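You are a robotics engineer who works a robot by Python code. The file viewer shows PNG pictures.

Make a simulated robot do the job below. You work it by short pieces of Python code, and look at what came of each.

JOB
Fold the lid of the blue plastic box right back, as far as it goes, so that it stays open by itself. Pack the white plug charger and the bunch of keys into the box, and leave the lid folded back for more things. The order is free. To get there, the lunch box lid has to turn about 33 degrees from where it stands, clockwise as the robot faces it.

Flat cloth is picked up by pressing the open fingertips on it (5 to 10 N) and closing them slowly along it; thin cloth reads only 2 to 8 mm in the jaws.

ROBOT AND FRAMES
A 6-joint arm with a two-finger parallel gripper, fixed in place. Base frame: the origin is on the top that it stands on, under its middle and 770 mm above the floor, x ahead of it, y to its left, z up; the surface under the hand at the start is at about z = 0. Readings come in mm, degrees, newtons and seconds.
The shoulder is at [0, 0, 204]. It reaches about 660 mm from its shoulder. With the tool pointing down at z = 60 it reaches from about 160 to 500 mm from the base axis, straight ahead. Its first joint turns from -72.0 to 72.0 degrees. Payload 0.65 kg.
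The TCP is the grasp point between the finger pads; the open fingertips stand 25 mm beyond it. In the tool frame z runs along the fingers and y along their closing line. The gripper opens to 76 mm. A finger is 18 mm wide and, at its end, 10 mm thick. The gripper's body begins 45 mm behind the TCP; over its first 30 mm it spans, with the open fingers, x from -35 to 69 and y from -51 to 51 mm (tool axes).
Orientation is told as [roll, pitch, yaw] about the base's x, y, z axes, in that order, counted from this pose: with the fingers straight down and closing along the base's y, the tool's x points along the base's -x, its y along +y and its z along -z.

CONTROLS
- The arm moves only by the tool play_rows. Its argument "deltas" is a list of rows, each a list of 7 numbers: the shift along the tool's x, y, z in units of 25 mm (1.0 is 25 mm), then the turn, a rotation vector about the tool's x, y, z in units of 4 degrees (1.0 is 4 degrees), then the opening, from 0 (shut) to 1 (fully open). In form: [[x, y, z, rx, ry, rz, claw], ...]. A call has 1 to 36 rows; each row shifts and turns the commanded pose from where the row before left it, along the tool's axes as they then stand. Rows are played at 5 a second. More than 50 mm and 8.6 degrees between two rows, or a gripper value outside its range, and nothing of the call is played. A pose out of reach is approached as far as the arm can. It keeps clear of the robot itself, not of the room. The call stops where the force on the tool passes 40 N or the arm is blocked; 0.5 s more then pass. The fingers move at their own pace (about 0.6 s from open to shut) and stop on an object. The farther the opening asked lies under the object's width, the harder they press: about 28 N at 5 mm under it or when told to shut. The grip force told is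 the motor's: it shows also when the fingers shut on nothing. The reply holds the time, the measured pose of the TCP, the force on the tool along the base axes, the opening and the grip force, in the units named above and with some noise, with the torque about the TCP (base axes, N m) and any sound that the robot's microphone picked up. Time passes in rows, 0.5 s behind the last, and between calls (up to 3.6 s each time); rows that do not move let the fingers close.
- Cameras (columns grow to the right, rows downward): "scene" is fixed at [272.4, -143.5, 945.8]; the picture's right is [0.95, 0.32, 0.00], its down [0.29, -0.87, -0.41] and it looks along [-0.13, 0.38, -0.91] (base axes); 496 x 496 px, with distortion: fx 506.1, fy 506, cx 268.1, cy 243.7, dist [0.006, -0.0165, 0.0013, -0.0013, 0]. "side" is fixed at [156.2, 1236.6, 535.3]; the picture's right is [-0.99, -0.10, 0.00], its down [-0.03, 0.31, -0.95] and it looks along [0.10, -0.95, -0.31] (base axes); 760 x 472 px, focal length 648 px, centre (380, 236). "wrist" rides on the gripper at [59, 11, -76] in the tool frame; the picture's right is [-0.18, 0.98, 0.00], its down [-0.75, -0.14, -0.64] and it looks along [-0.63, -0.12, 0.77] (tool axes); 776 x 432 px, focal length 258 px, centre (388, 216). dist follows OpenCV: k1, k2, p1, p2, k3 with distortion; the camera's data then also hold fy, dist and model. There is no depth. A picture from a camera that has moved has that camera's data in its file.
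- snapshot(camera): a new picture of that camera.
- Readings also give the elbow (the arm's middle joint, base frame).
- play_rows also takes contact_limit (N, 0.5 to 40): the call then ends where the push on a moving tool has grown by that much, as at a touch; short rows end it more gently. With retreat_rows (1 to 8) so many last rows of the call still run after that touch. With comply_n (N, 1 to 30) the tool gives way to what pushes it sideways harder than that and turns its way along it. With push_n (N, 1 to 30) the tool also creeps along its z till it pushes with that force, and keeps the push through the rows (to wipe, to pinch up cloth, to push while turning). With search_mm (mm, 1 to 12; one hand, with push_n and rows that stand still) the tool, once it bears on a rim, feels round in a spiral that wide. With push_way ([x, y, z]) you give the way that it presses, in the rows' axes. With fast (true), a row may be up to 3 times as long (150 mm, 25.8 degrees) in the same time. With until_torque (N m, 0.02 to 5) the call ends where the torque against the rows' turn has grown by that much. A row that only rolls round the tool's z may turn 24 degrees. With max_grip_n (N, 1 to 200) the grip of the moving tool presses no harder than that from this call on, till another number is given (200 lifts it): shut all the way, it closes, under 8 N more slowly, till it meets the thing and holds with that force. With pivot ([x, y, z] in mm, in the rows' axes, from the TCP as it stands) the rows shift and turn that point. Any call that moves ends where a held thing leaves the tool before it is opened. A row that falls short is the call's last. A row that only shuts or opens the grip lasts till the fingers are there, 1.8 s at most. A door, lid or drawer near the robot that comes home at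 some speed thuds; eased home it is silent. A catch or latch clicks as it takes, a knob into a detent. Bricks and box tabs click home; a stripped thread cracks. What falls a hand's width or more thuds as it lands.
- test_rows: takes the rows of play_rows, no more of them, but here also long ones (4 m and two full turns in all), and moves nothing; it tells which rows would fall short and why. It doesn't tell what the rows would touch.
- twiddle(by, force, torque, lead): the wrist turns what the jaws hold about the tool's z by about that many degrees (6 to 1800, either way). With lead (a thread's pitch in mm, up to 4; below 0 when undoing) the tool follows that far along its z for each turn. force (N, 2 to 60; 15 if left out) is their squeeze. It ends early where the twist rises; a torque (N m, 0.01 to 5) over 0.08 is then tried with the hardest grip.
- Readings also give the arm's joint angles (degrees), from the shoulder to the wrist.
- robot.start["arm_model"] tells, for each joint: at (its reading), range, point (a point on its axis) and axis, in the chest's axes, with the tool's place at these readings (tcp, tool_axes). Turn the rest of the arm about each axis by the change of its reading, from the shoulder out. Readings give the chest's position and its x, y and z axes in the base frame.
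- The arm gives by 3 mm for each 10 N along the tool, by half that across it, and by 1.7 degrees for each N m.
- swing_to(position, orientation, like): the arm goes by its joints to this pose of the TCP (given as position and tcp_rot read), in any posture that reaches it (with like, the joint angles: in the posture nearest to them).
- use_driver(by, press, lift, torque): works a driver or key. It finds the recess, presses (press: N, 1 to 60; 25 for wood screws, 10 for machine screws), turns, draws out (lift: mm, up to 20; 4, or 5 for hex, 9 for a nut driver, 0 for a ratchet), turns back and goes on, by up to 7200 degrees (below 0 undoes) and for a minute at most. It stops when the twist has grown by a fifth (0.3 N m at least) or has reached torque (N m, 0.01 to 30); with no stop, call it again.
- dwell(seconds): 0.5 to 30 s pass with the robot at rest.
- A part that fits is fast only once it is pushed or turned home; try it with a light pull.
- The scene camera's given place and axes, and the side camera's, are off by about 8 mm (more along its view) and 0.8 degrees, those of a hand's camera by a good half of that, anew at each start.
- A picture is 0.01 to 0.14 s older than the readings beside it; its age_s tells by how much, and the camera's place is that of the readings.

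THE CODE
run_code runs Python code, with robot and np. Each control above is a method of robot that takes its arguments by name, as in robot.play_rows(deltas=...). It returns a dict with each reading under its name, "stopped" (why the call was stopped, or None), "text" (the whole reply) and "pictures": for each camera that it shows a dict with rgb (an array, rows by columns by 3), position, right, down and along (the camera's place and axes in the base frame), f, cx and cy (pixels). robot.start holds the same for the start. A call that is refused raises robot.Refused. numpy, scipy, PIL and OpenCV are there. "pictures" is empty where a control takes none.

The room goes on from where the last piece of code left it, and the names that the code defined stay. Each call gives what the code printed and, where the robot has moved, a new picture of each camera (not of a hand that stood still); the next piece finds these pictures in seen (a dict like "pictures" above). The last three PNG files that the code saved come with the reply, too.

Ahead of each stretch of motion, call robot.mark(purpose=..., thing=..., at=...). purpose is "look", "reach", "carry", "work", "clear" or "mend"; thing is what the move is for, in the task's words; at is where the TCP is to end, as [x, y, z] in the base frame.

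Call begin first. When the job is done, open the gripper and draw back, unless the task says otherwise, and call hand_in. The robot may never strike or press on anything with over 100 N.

Request:
begin()

```text
The code runs in /workdir/runs/start0.
t: 0.0
position: [144.1, 185.2, 383.5]
tcp_rot: [0.0, 0.0, 0.0]
ft_force: [-0.1, -0.4, 0.3]
wrist_torque: [0.02, -0.02, 0.0]
gripper_width: 76.0
grip_force: 0.0
joint angles: [-52.0, -0.5, 0.0, 43.0, 0.0, 90.0, 52.0]
elbow: [-2.4, 0.7, 405.7]
chest position: [0.2, 0.3, 204.9]
chest axes: [[1.0, 0.0002, 0.0], [-0.0002, 1.0, 0.0], [0.0, 0.0, 1.0]]
at 0 s; pictures: scene, wrist, side
```

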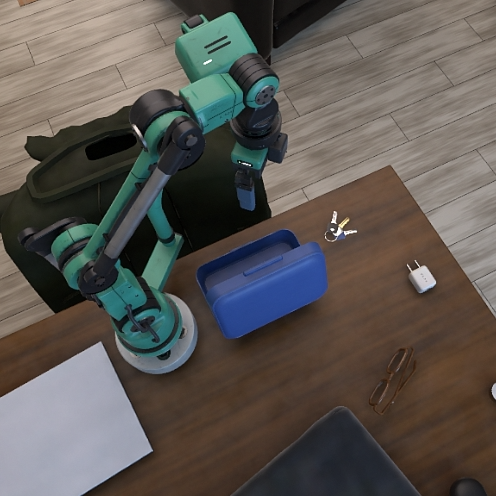

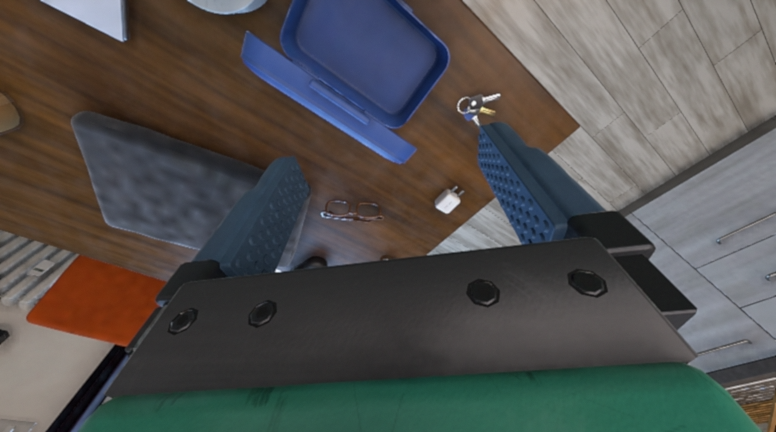

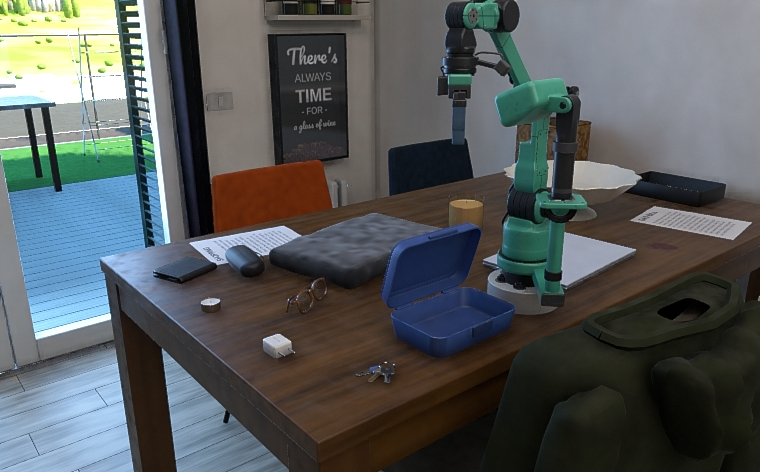

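```python
import numpy as np, cv2
from PIL import Image
S=robot.start
print(S.keys())
print(S['arm_model'])
for k,p in S['pictures'].items():
    print(k,{a:(b if a!='rgb' else b.shape) for a,b in p.items()})
def crop(p,x0,y0,x1,y1,s,name):
    im=Image.fromarray(p['rgb']).crop((x0,y0,x1,y1)).resize(((x1-x0)*s,(y1-y0)*s),Image.BICUBIC)
    im.save(name)
P=S['pictures']
crop(P['scene'],180,190,380,350,6,'a.png')
crop(P['side'],340,210,540,400,6,'b.png')
crop(P['wrist'],220,0,520,230,4,'c.png')
```

```text
dict_keys(['stopped', 'text', 't', 'position', 'tcp_rot', 'ft_force', 'wrist_torque', 'gripper_width', 'grip_force', 'joint angles', 'elbow', 'chest position', 'chest axes', 'pictures', 'arm_model'])
{'at': [-52.02, -0.54, 0.0, 43.01, -0.01, 90.0, 52.0], 'range': [[-69.0, 69.0], [-52.0, 84.0], [0.0, 0.0], [28.0, 167.0], [-164.0, 164.0], [-115.0, 115.0], [-172.0, 172.0]], 'point': [[0.0, 0.0, -104.0], [0.0, 0.0, 0.0], [-0.3, -0.4, 60.0], [-1.2, -1.5, 200.0], [82.8, 106.0, 346.3], [144.3, 184.9, 346.3], [144.4, 184.9, 287.3]], 'axis': [[0.0, 0.0, -1.0], [0.0, 0.0, 0.0], [0.0, 0.0, 0.0], [0.0, 0.0, 0.0], [0.6155, 0.7882, 0.0], [-0.7882, 0.6154, -0.0002], [0.0002, -0.0001, -1.0]], 'slides': [False, False, False, False, False, False, False], 'tcp': [144.4, 184.8, 180.3], 'tool_axes': [[-1.0, -0.0003, -0.0002], [-0.0003, 1.0, -0.0001], [0.0002, -0.0001, -1.0]]}
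scene {'position': array([ 272.4, -143.5,  945.8]), 'right': array([0.9469, 0.3214, 0.    ]), 'down': array([ 0.2936, -0.8652, -0.4064]), 'along': array([-0.1306,  0.3848, -0.9137]), 'f': 506.1, 'cx': 268.1, 'cy': 243.7, 'fy': 506.0, 'dist': array([ 0.006 , -0.0165,  0.0013, -0.0013,  0.    ]), 'model': 'radial', 'age_s': 0.095, 'rgb': (496, 496, 3)}
wrist {'position': array([ 86.5, 196.7, 460.3]), 'right': array([1.848e-01, 9.828e-01, 4.000e-04]), 'down': array([ 0.7512, -0.1416,  0.6448]), 'along': array([ 0.6337, -0.1188, -0.7644]), 'f': 258.5, 'cx': 388.0, 'cy': 216.0, 'age_s': 0.089, 'rgb': (432, 776, 3)}
side {'position': array([ 156.2, 1236.6,  535.3]), 'right': array([-0.9949, -0.1004,  0.    ]), 'down': array([-0.0313,  0.3102, -0.9502]), 'along': array([ 0.0954, -0.9453, -0.3118]), 'f': 648.4, 'cx': 380.0, 'cy': 236.0, 'age_s': 0.083, 'rgb': (472, 760, 3)}
at 0 s; pictures: a.png, b.png, c.png
```

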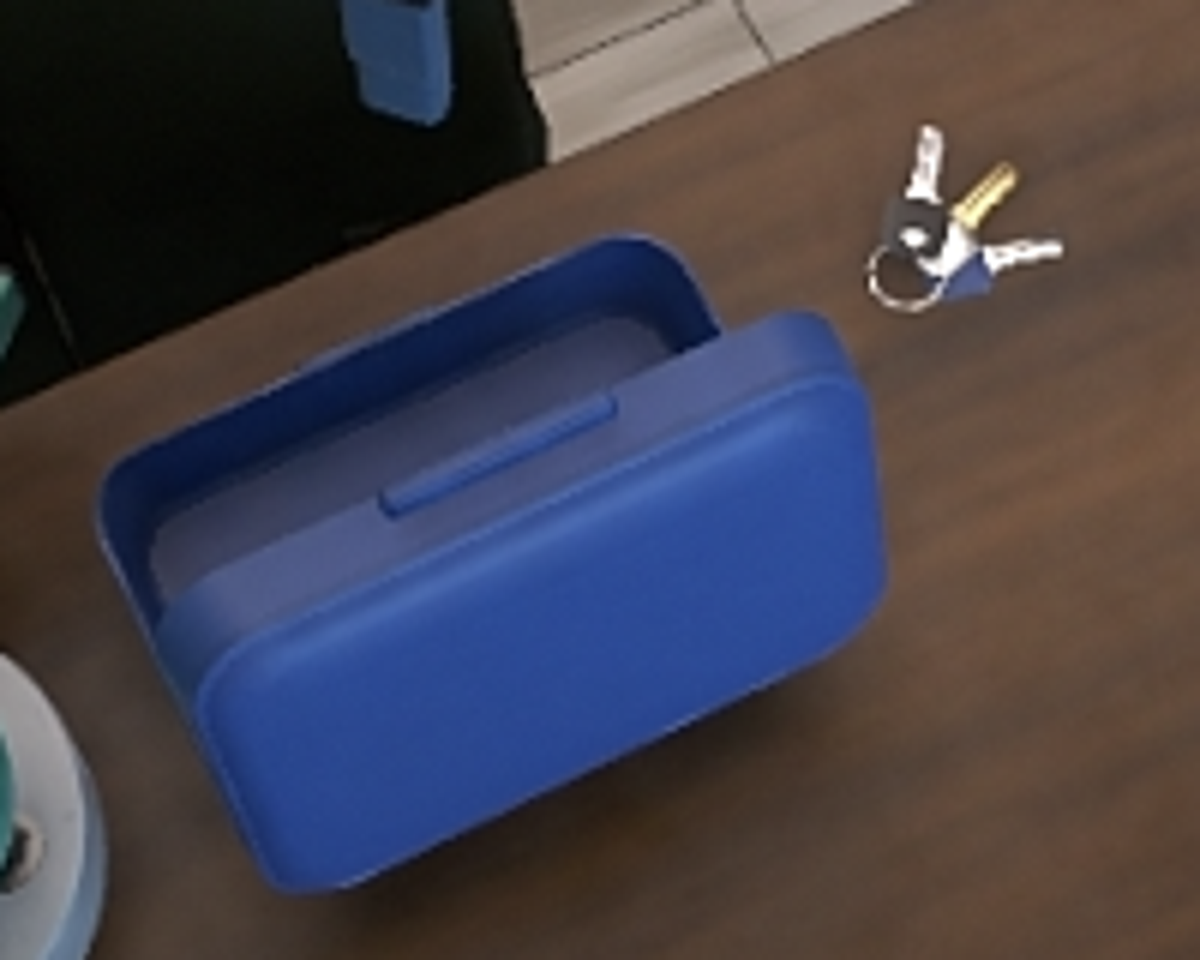

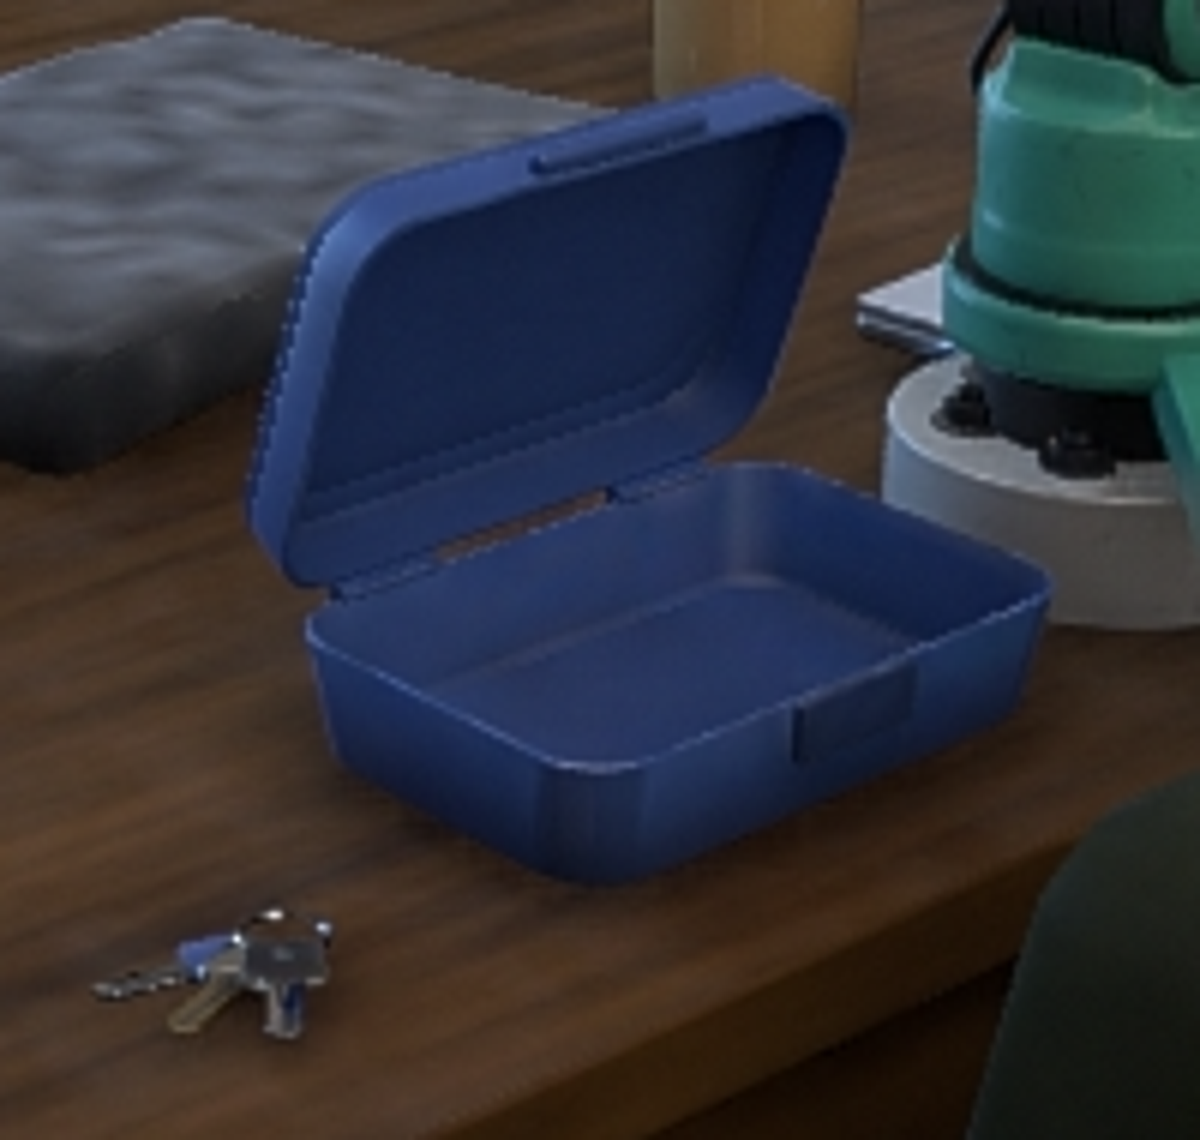

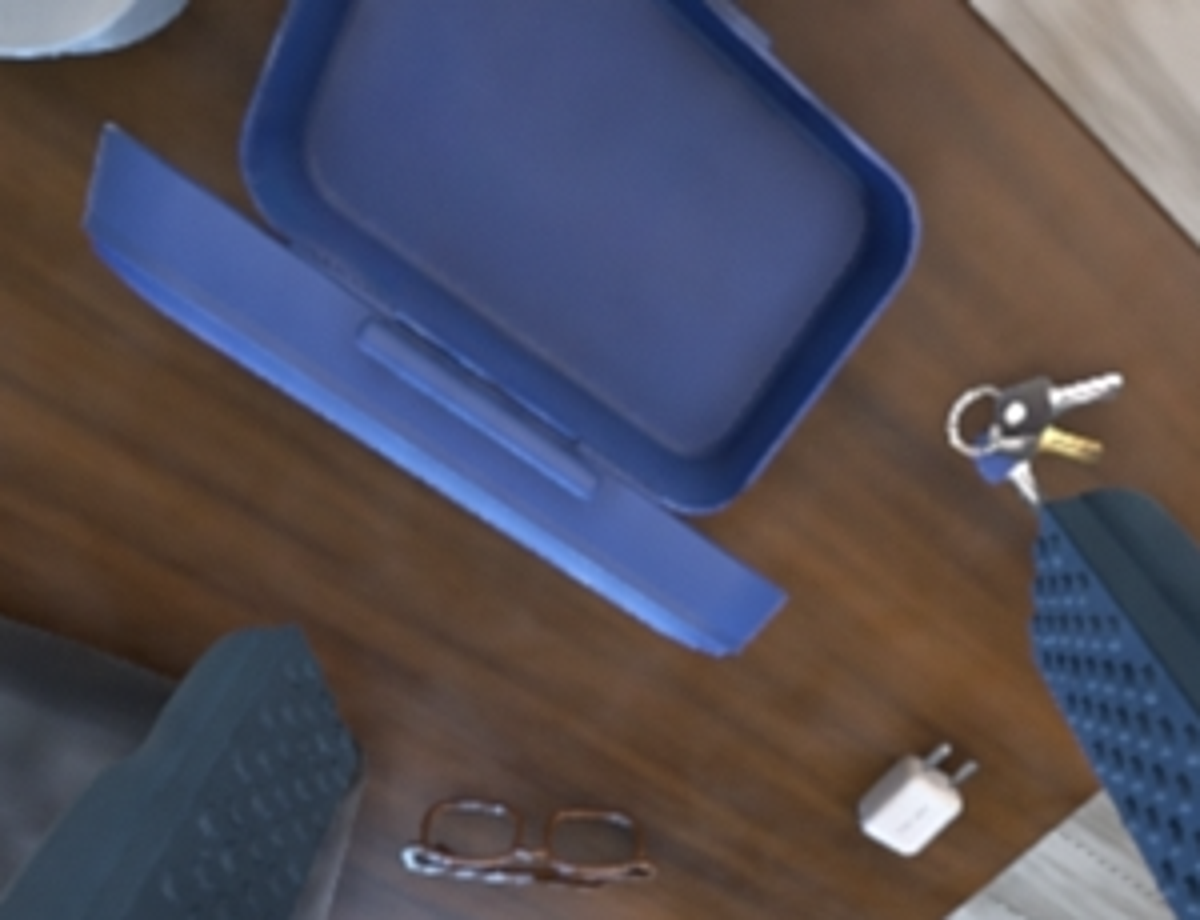

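```python
def ray(p,u,v):
    if 'dist' in p:
        K=np.array([[p['f'],0,p['cx']],[0,p['fy'],p['cy']],[0,0,1]])
        x,y=cv2.undistortPoints(np.array([[[u,v]]],float),K,np.array(p['dist']))[0,0]
    else:
        x,y=(u-p['cx'])/p['f'],(v-p['cy'])/p['f']
    d=np.array(p['along'])+x*np.array(p['right'])+y*np.array(p['down'])
    return np.array(p['position'],float),d/np.linalg.norm(d)
def onz(p,u,v,z=0):
    o,d=ray(p,u,v); return o+d*(z-o[2])/d[2]
def proj(p,X):
    X=np.atleast_2d(X)-p['position']
    c=np.stack([X@p['right'],X@p['down'],X@p['along']],1)
    if 'dist' in p:
        K=np.array([[p['f'],0,p['cx']],[0,p['fy'],p['cy']],[0,0,1]])
        return cv2.projectPoints(c,np.zeros(3),np.zeros(3),K,np.array(p['dist']))[0][:,0]
    return np.stack([p['cx']+p['f']*c[:,0]/c[:,2],p['cy']+p['f']*c[:,1]/c[:,2]],1)
def tri(obs):
    A=np.zeros((3,3));b=np.zeros(3);R=[]
    for p,u,v in obs:
        o,d=ray(p,u,v);M=np.eye(3)-np.outer(d,d);A+=M;b+=M@o;R.append((o,M))
    X=np.linalg.solve(A,b)
    return X.round(1),[round(float(np.linalg.norm(M@(X-o))),1) for o,M in R]
sc,sd,wr=P['scene'],P['side'],P['wrist']
A=lambda x,y:(sc,180+x/6,190+y/6)
B=lambda x,y:(sd,340+x/6,210+y/6)
C=lambda x,y:(wr,220+x/4,y/4)
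print('tab far',tri([A(612,405),B(535,165),C(592,485)]))
print('tab near',tri([A(388,505),B(706,125),C(368,335)]))
print('key black head',tri([A(915,237),B(284,955),C(1016,412)]))
print('key black tip',tri([A(930,128),B(284,1035),C(1122,380)]))
print('key gold tip',tri([A(1012,170),B(176,1028),C(1100,452)]))
print('key blue tip',tri([A(1062,248),B(95,992)]))
print('charger',tri([(sc,422,279),(sd,277,345),C(912,805)]))
for n,o in dict(kb=A(915,237),kt=A(930,128),ch=(sc,422,279)).items(): print(n,onz(*o,5))
for n,o in dict(kb=C(1016,412),kt=C(1122,380),ch=C(912,805)).items(): print(n,onz(*o,5))
for n,o in dict(kb=B(284,955),kt=B(284,1035),ch=(sd,277,345)).items(): print(n,onz(*o,5))
crop(sc,395,250,450,305,16,'a.png')
crop(sd,250,320,310,370,16,'b.png')
crop(sc,310,200,370,255,16,'c.png')
```

```text
tab far (array([184.7, 159.6, 180.3]), [8.4, 6.0, 3.5])
tab near (array([136.5, 113.7, 179.8]), [8.3, 7.8, 2.9])
key black head (array([245.3, 318.1,   8.7]), [9.7, 8.2, 4.7])
key black tip (array([240.2, 360.1,   9.4]), [8.4, 6.9, 4.5])
key gold tip (array([269.9, 354.6,   6.6]), [9.8, 8.1, 4.6])
key blue tip (array([293.9, 336.9,   4.9]), [8.3, 8.3])
charger (array([438.9, 266.4,  16.3]), [10.6, 8.5, 4.6])
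kb [253.31906362 325.73491212   5.        ]
kt [246.80227984 368.08329481   5.        ]
ch [450.13650841 278.29249884   5.        ]
kb [246.14081534 314.23819183   5.        ]
kt [241.32077221 356.94417701   5.        ]
ch [446.67670361 263.42115999   5.        ]
kb [237.49929252 313.21349032   5.        ]
kt [233.83376879 353.90772743   5.        ]
ch [435.31052497 250.07256232   5.        ]
at 0 s; pictures: a.png, b.png, c.png
```

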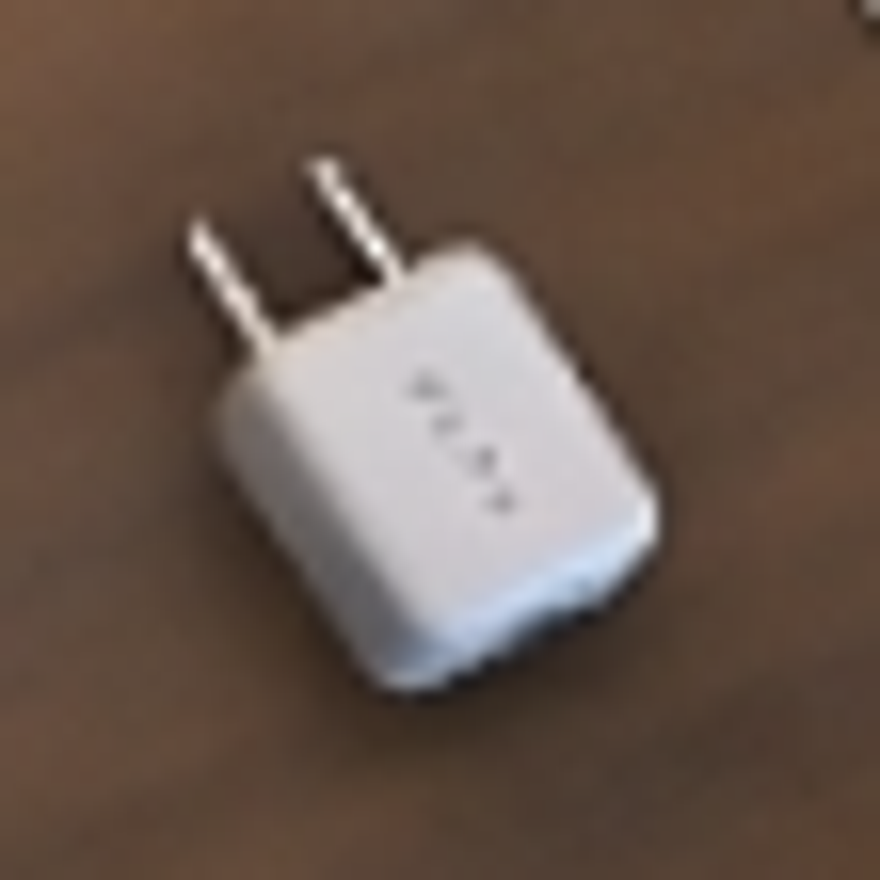

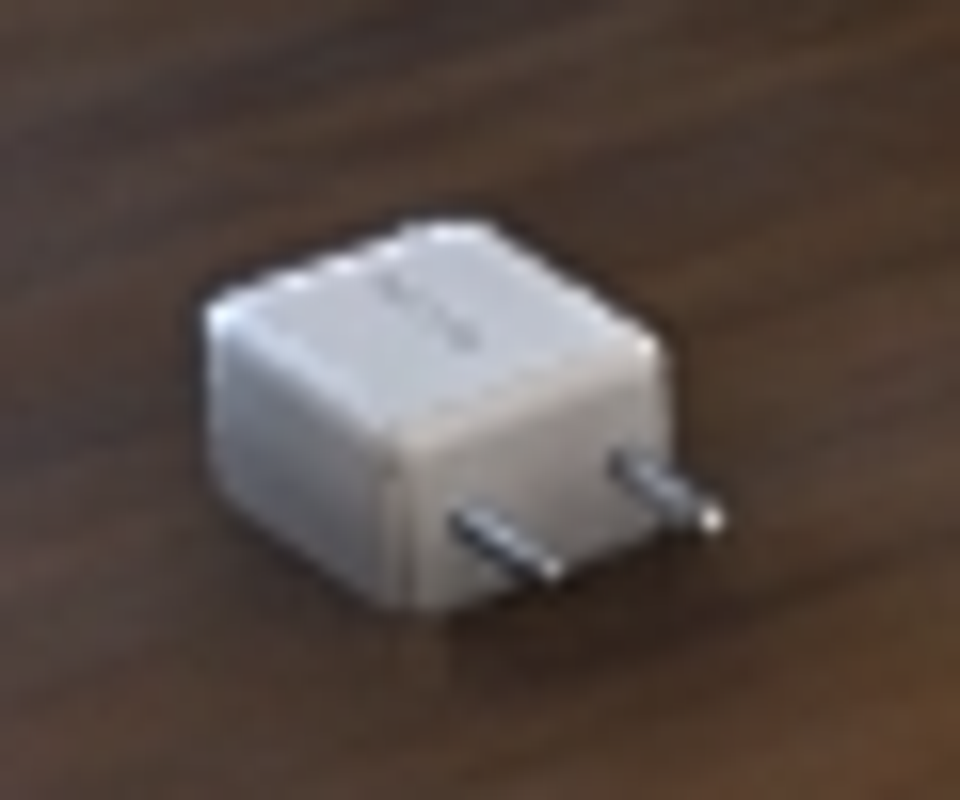

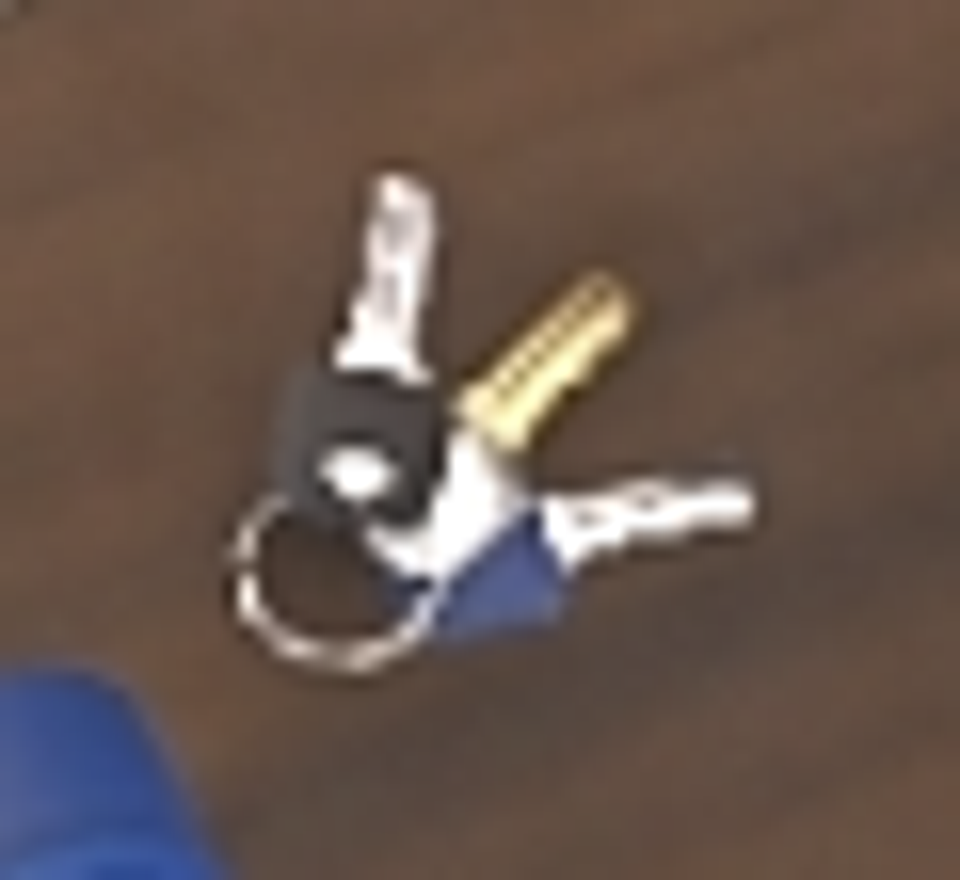

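```python
crop(sc,210,130,300,220,10,'a.png')
crop(sd,420,60,510,160,10,'b.png')
crop(sc,100,280,215,390,8,'c.png')
```

```text
at 0 s; pictures: a.png, b.png, c.png
```

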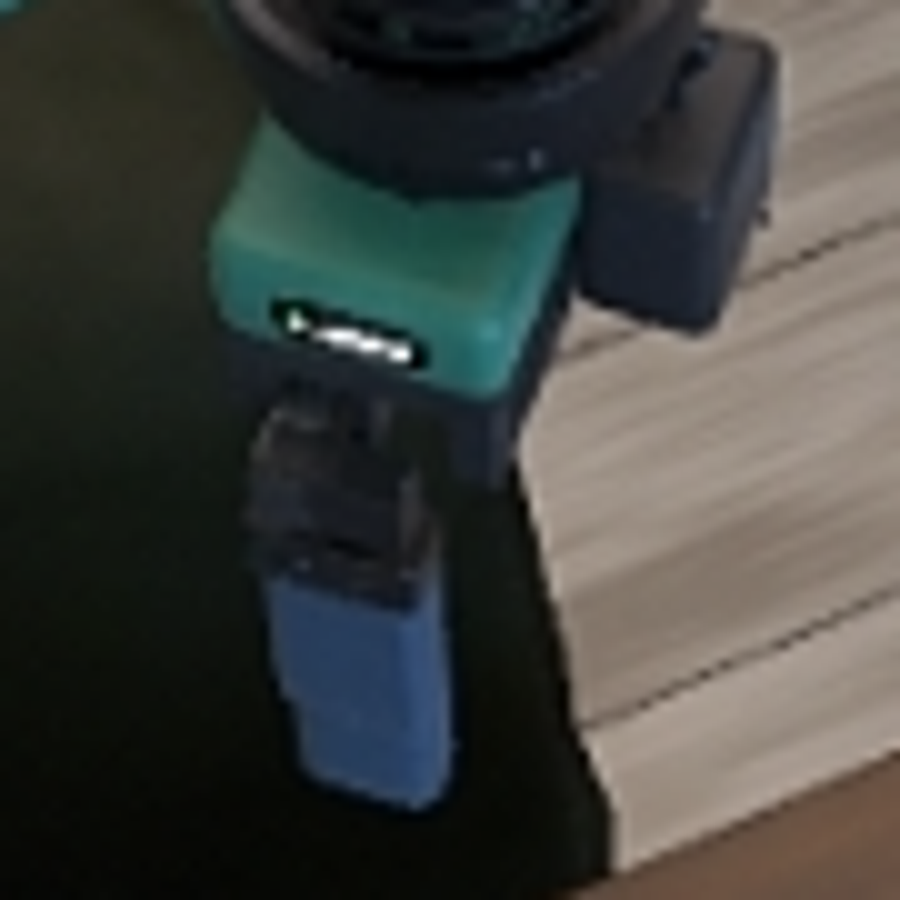

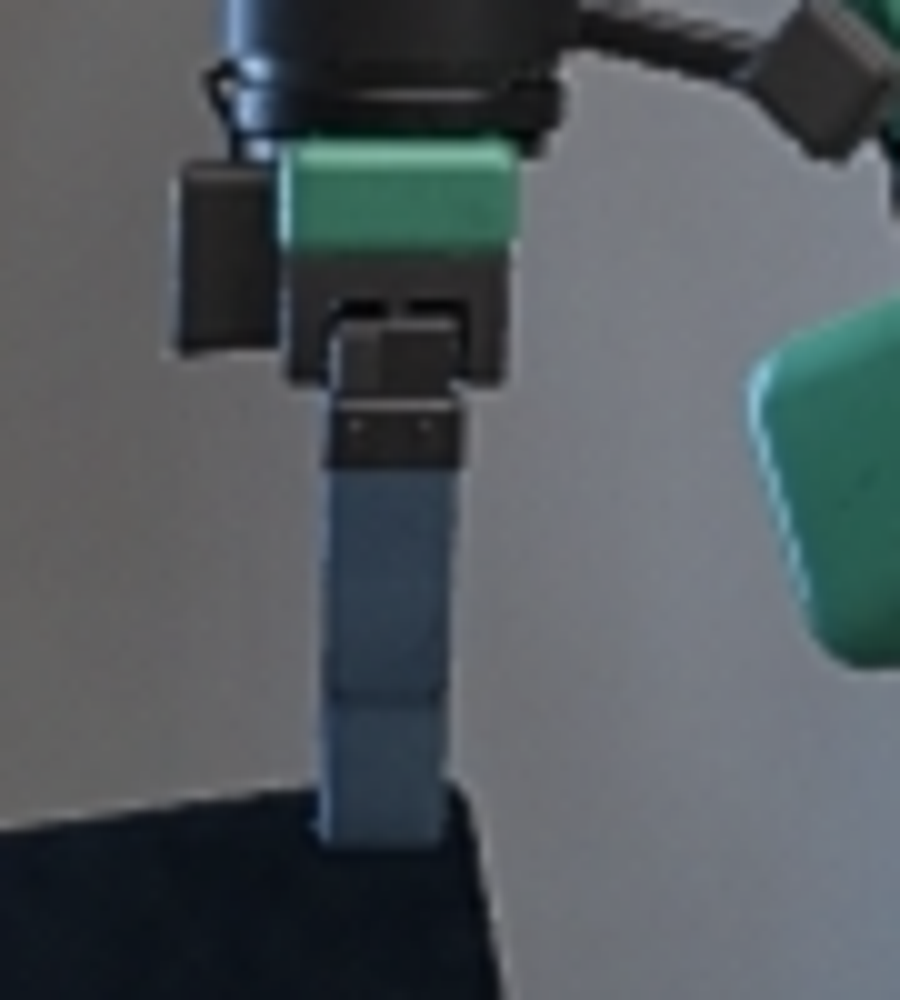

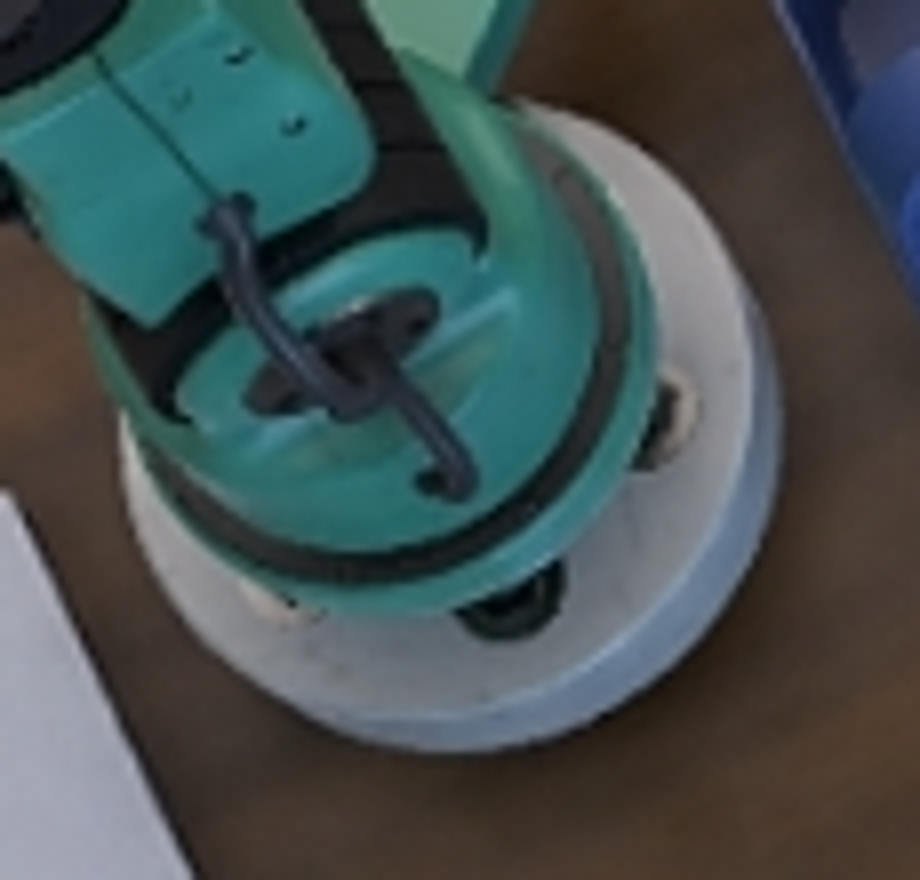

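```python
T=np.array([144.3,185,384])
print(proj(sc,[T+[0,-48,-25],T+[0,-38,-25],T+[0,48,-25]]),'obs',(210+36.5,130+79.5))
print(proj(sd,[T+[0,48,-25],T+[0,-48,-25]]),'obs',(420+38.2,60+84.8))
print(proj(wr,[T+[-9,38,-25],T+[9,38,-25],T+[-9,-38,-25],T+[9,-38,-25]]))
print(proj(sc,[[0,0,0],[0,0,35]]),proj(sd,[[0,0,0],[0,0,35]]))
crop(sc,0,0,496,496,3,'a.png')
crop(sd,80,160,760,472,3,'b.png')
crop(wr,0,0,660,300,3,'c.png')
```

```text
[[244.24316267 211.67983239]
 [246.82842806 205.2810482 ]
 [267.86807186 153.18608701]] obs (246.5, 209.5)
[[452.82548357 143.23932632]
 [452.49685376 133.27770247]] obs (458.2, 144.8)
[[473.54620415 136.45142551]
 [472.55240704 174.19744541]
 [297.80662411 167.08350061]
 [312.83555371 199.33725293]]
[[155.62656591 339.39686688]
 [151.73171494 334.90130676]] [[517.22217403 299.78048966]
 [518.3652644  283.85147804]]
at 0 s; pictures: a.png, c.png
```

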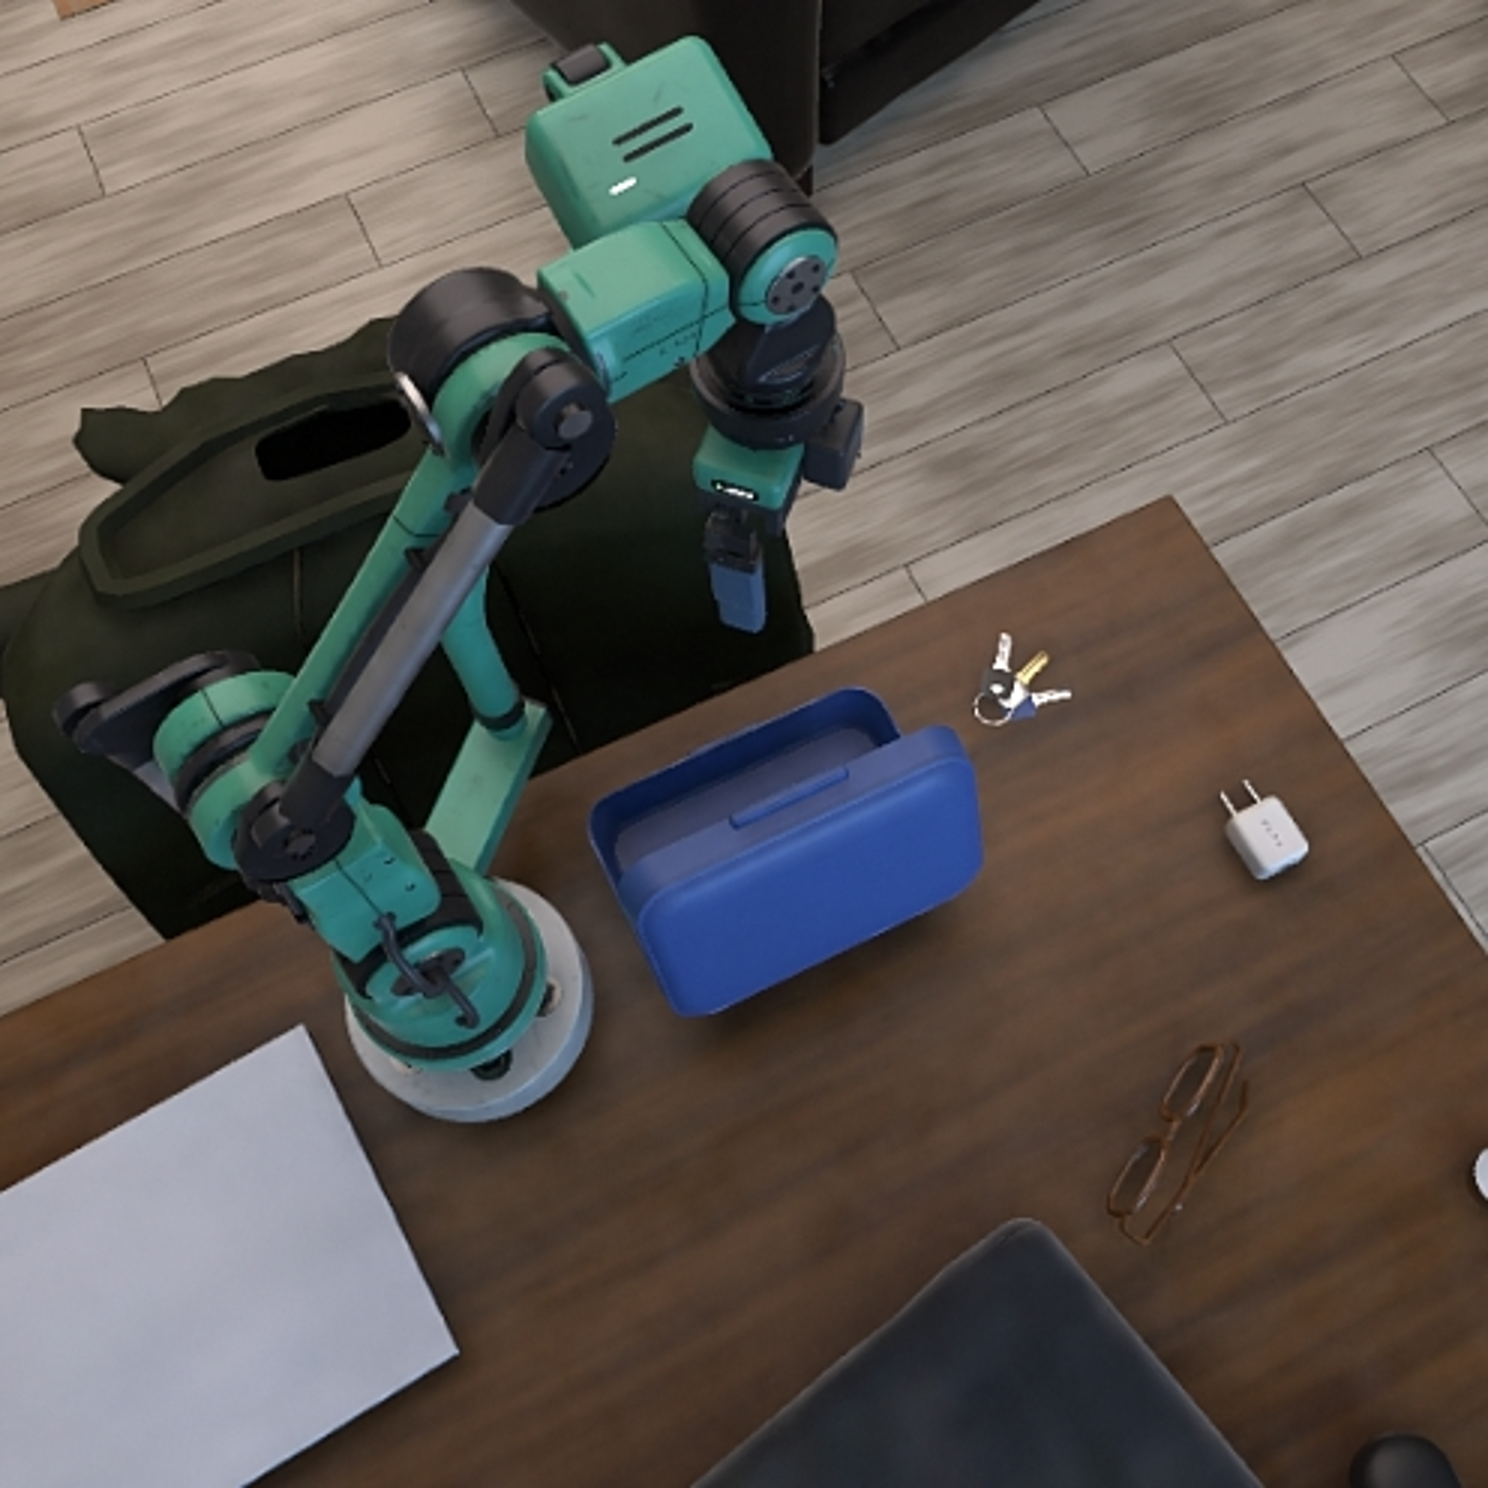

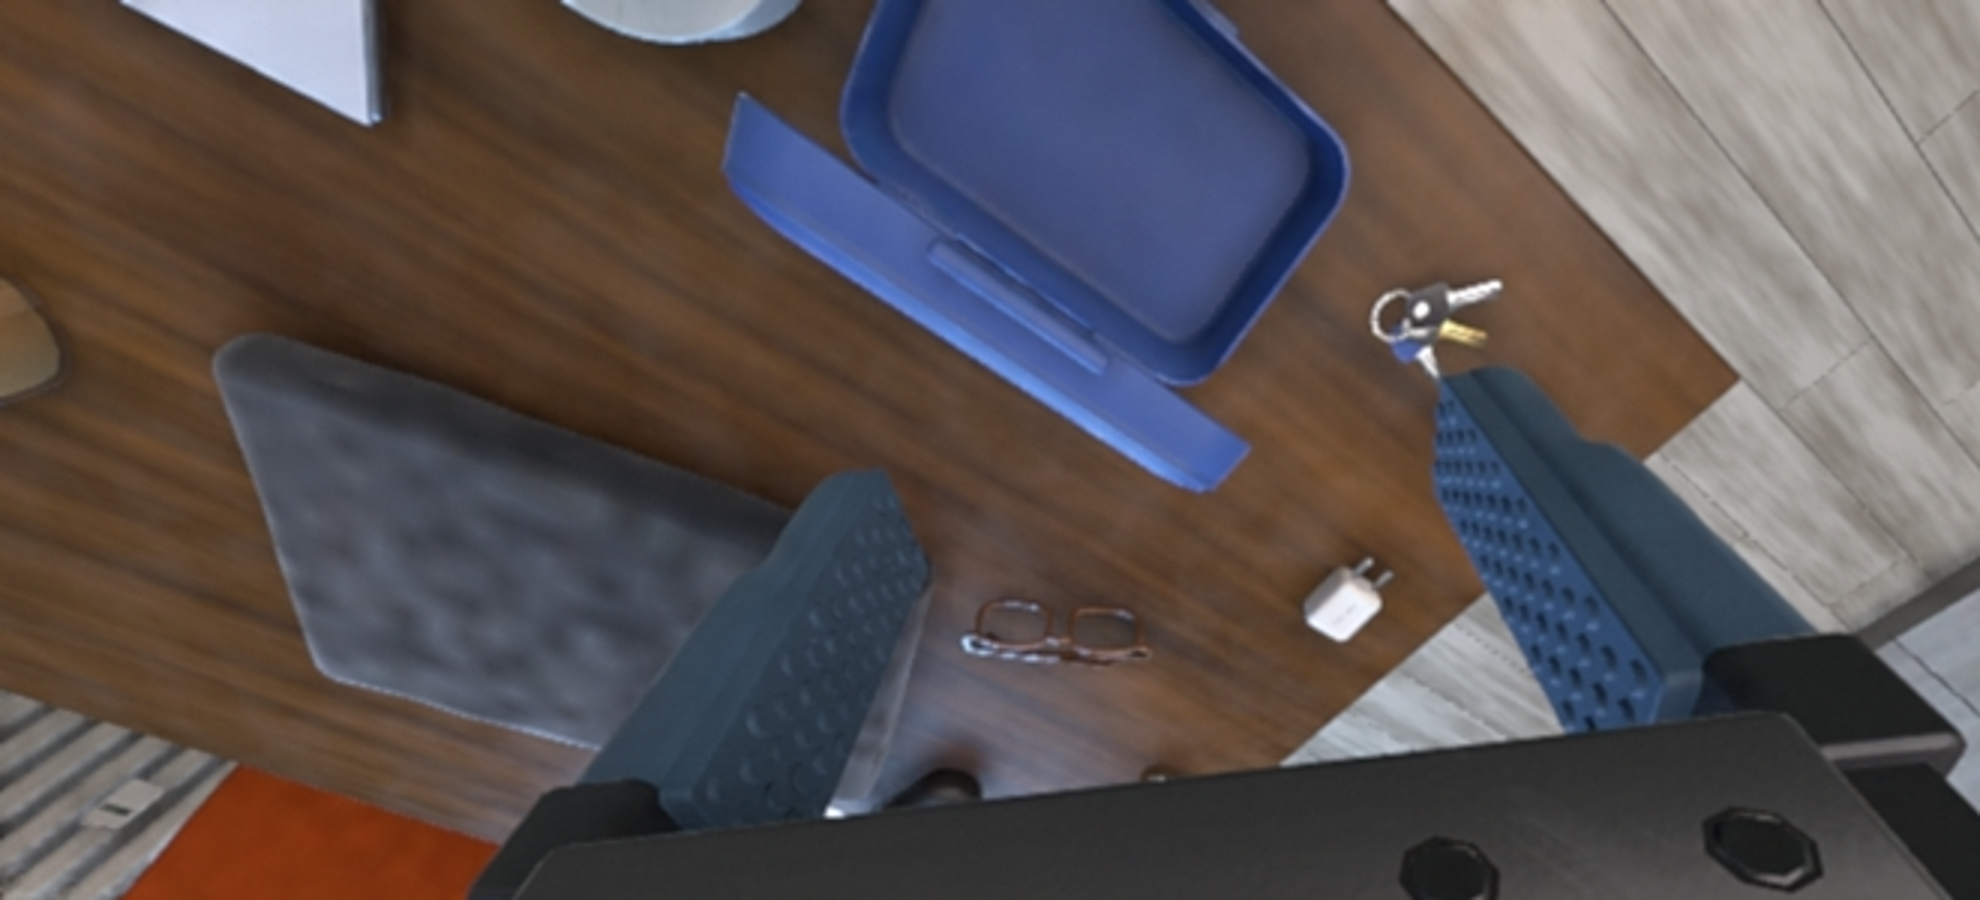

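```python
crop(sd,460,220,660,330,7,'a.png')
crop(sd,190,260,420,472,6,'b.png')
crop(wr,250,90,590,270,5,'c.png')
```

```text
at 0 s; pictures: a.png, b.png, c.png
```

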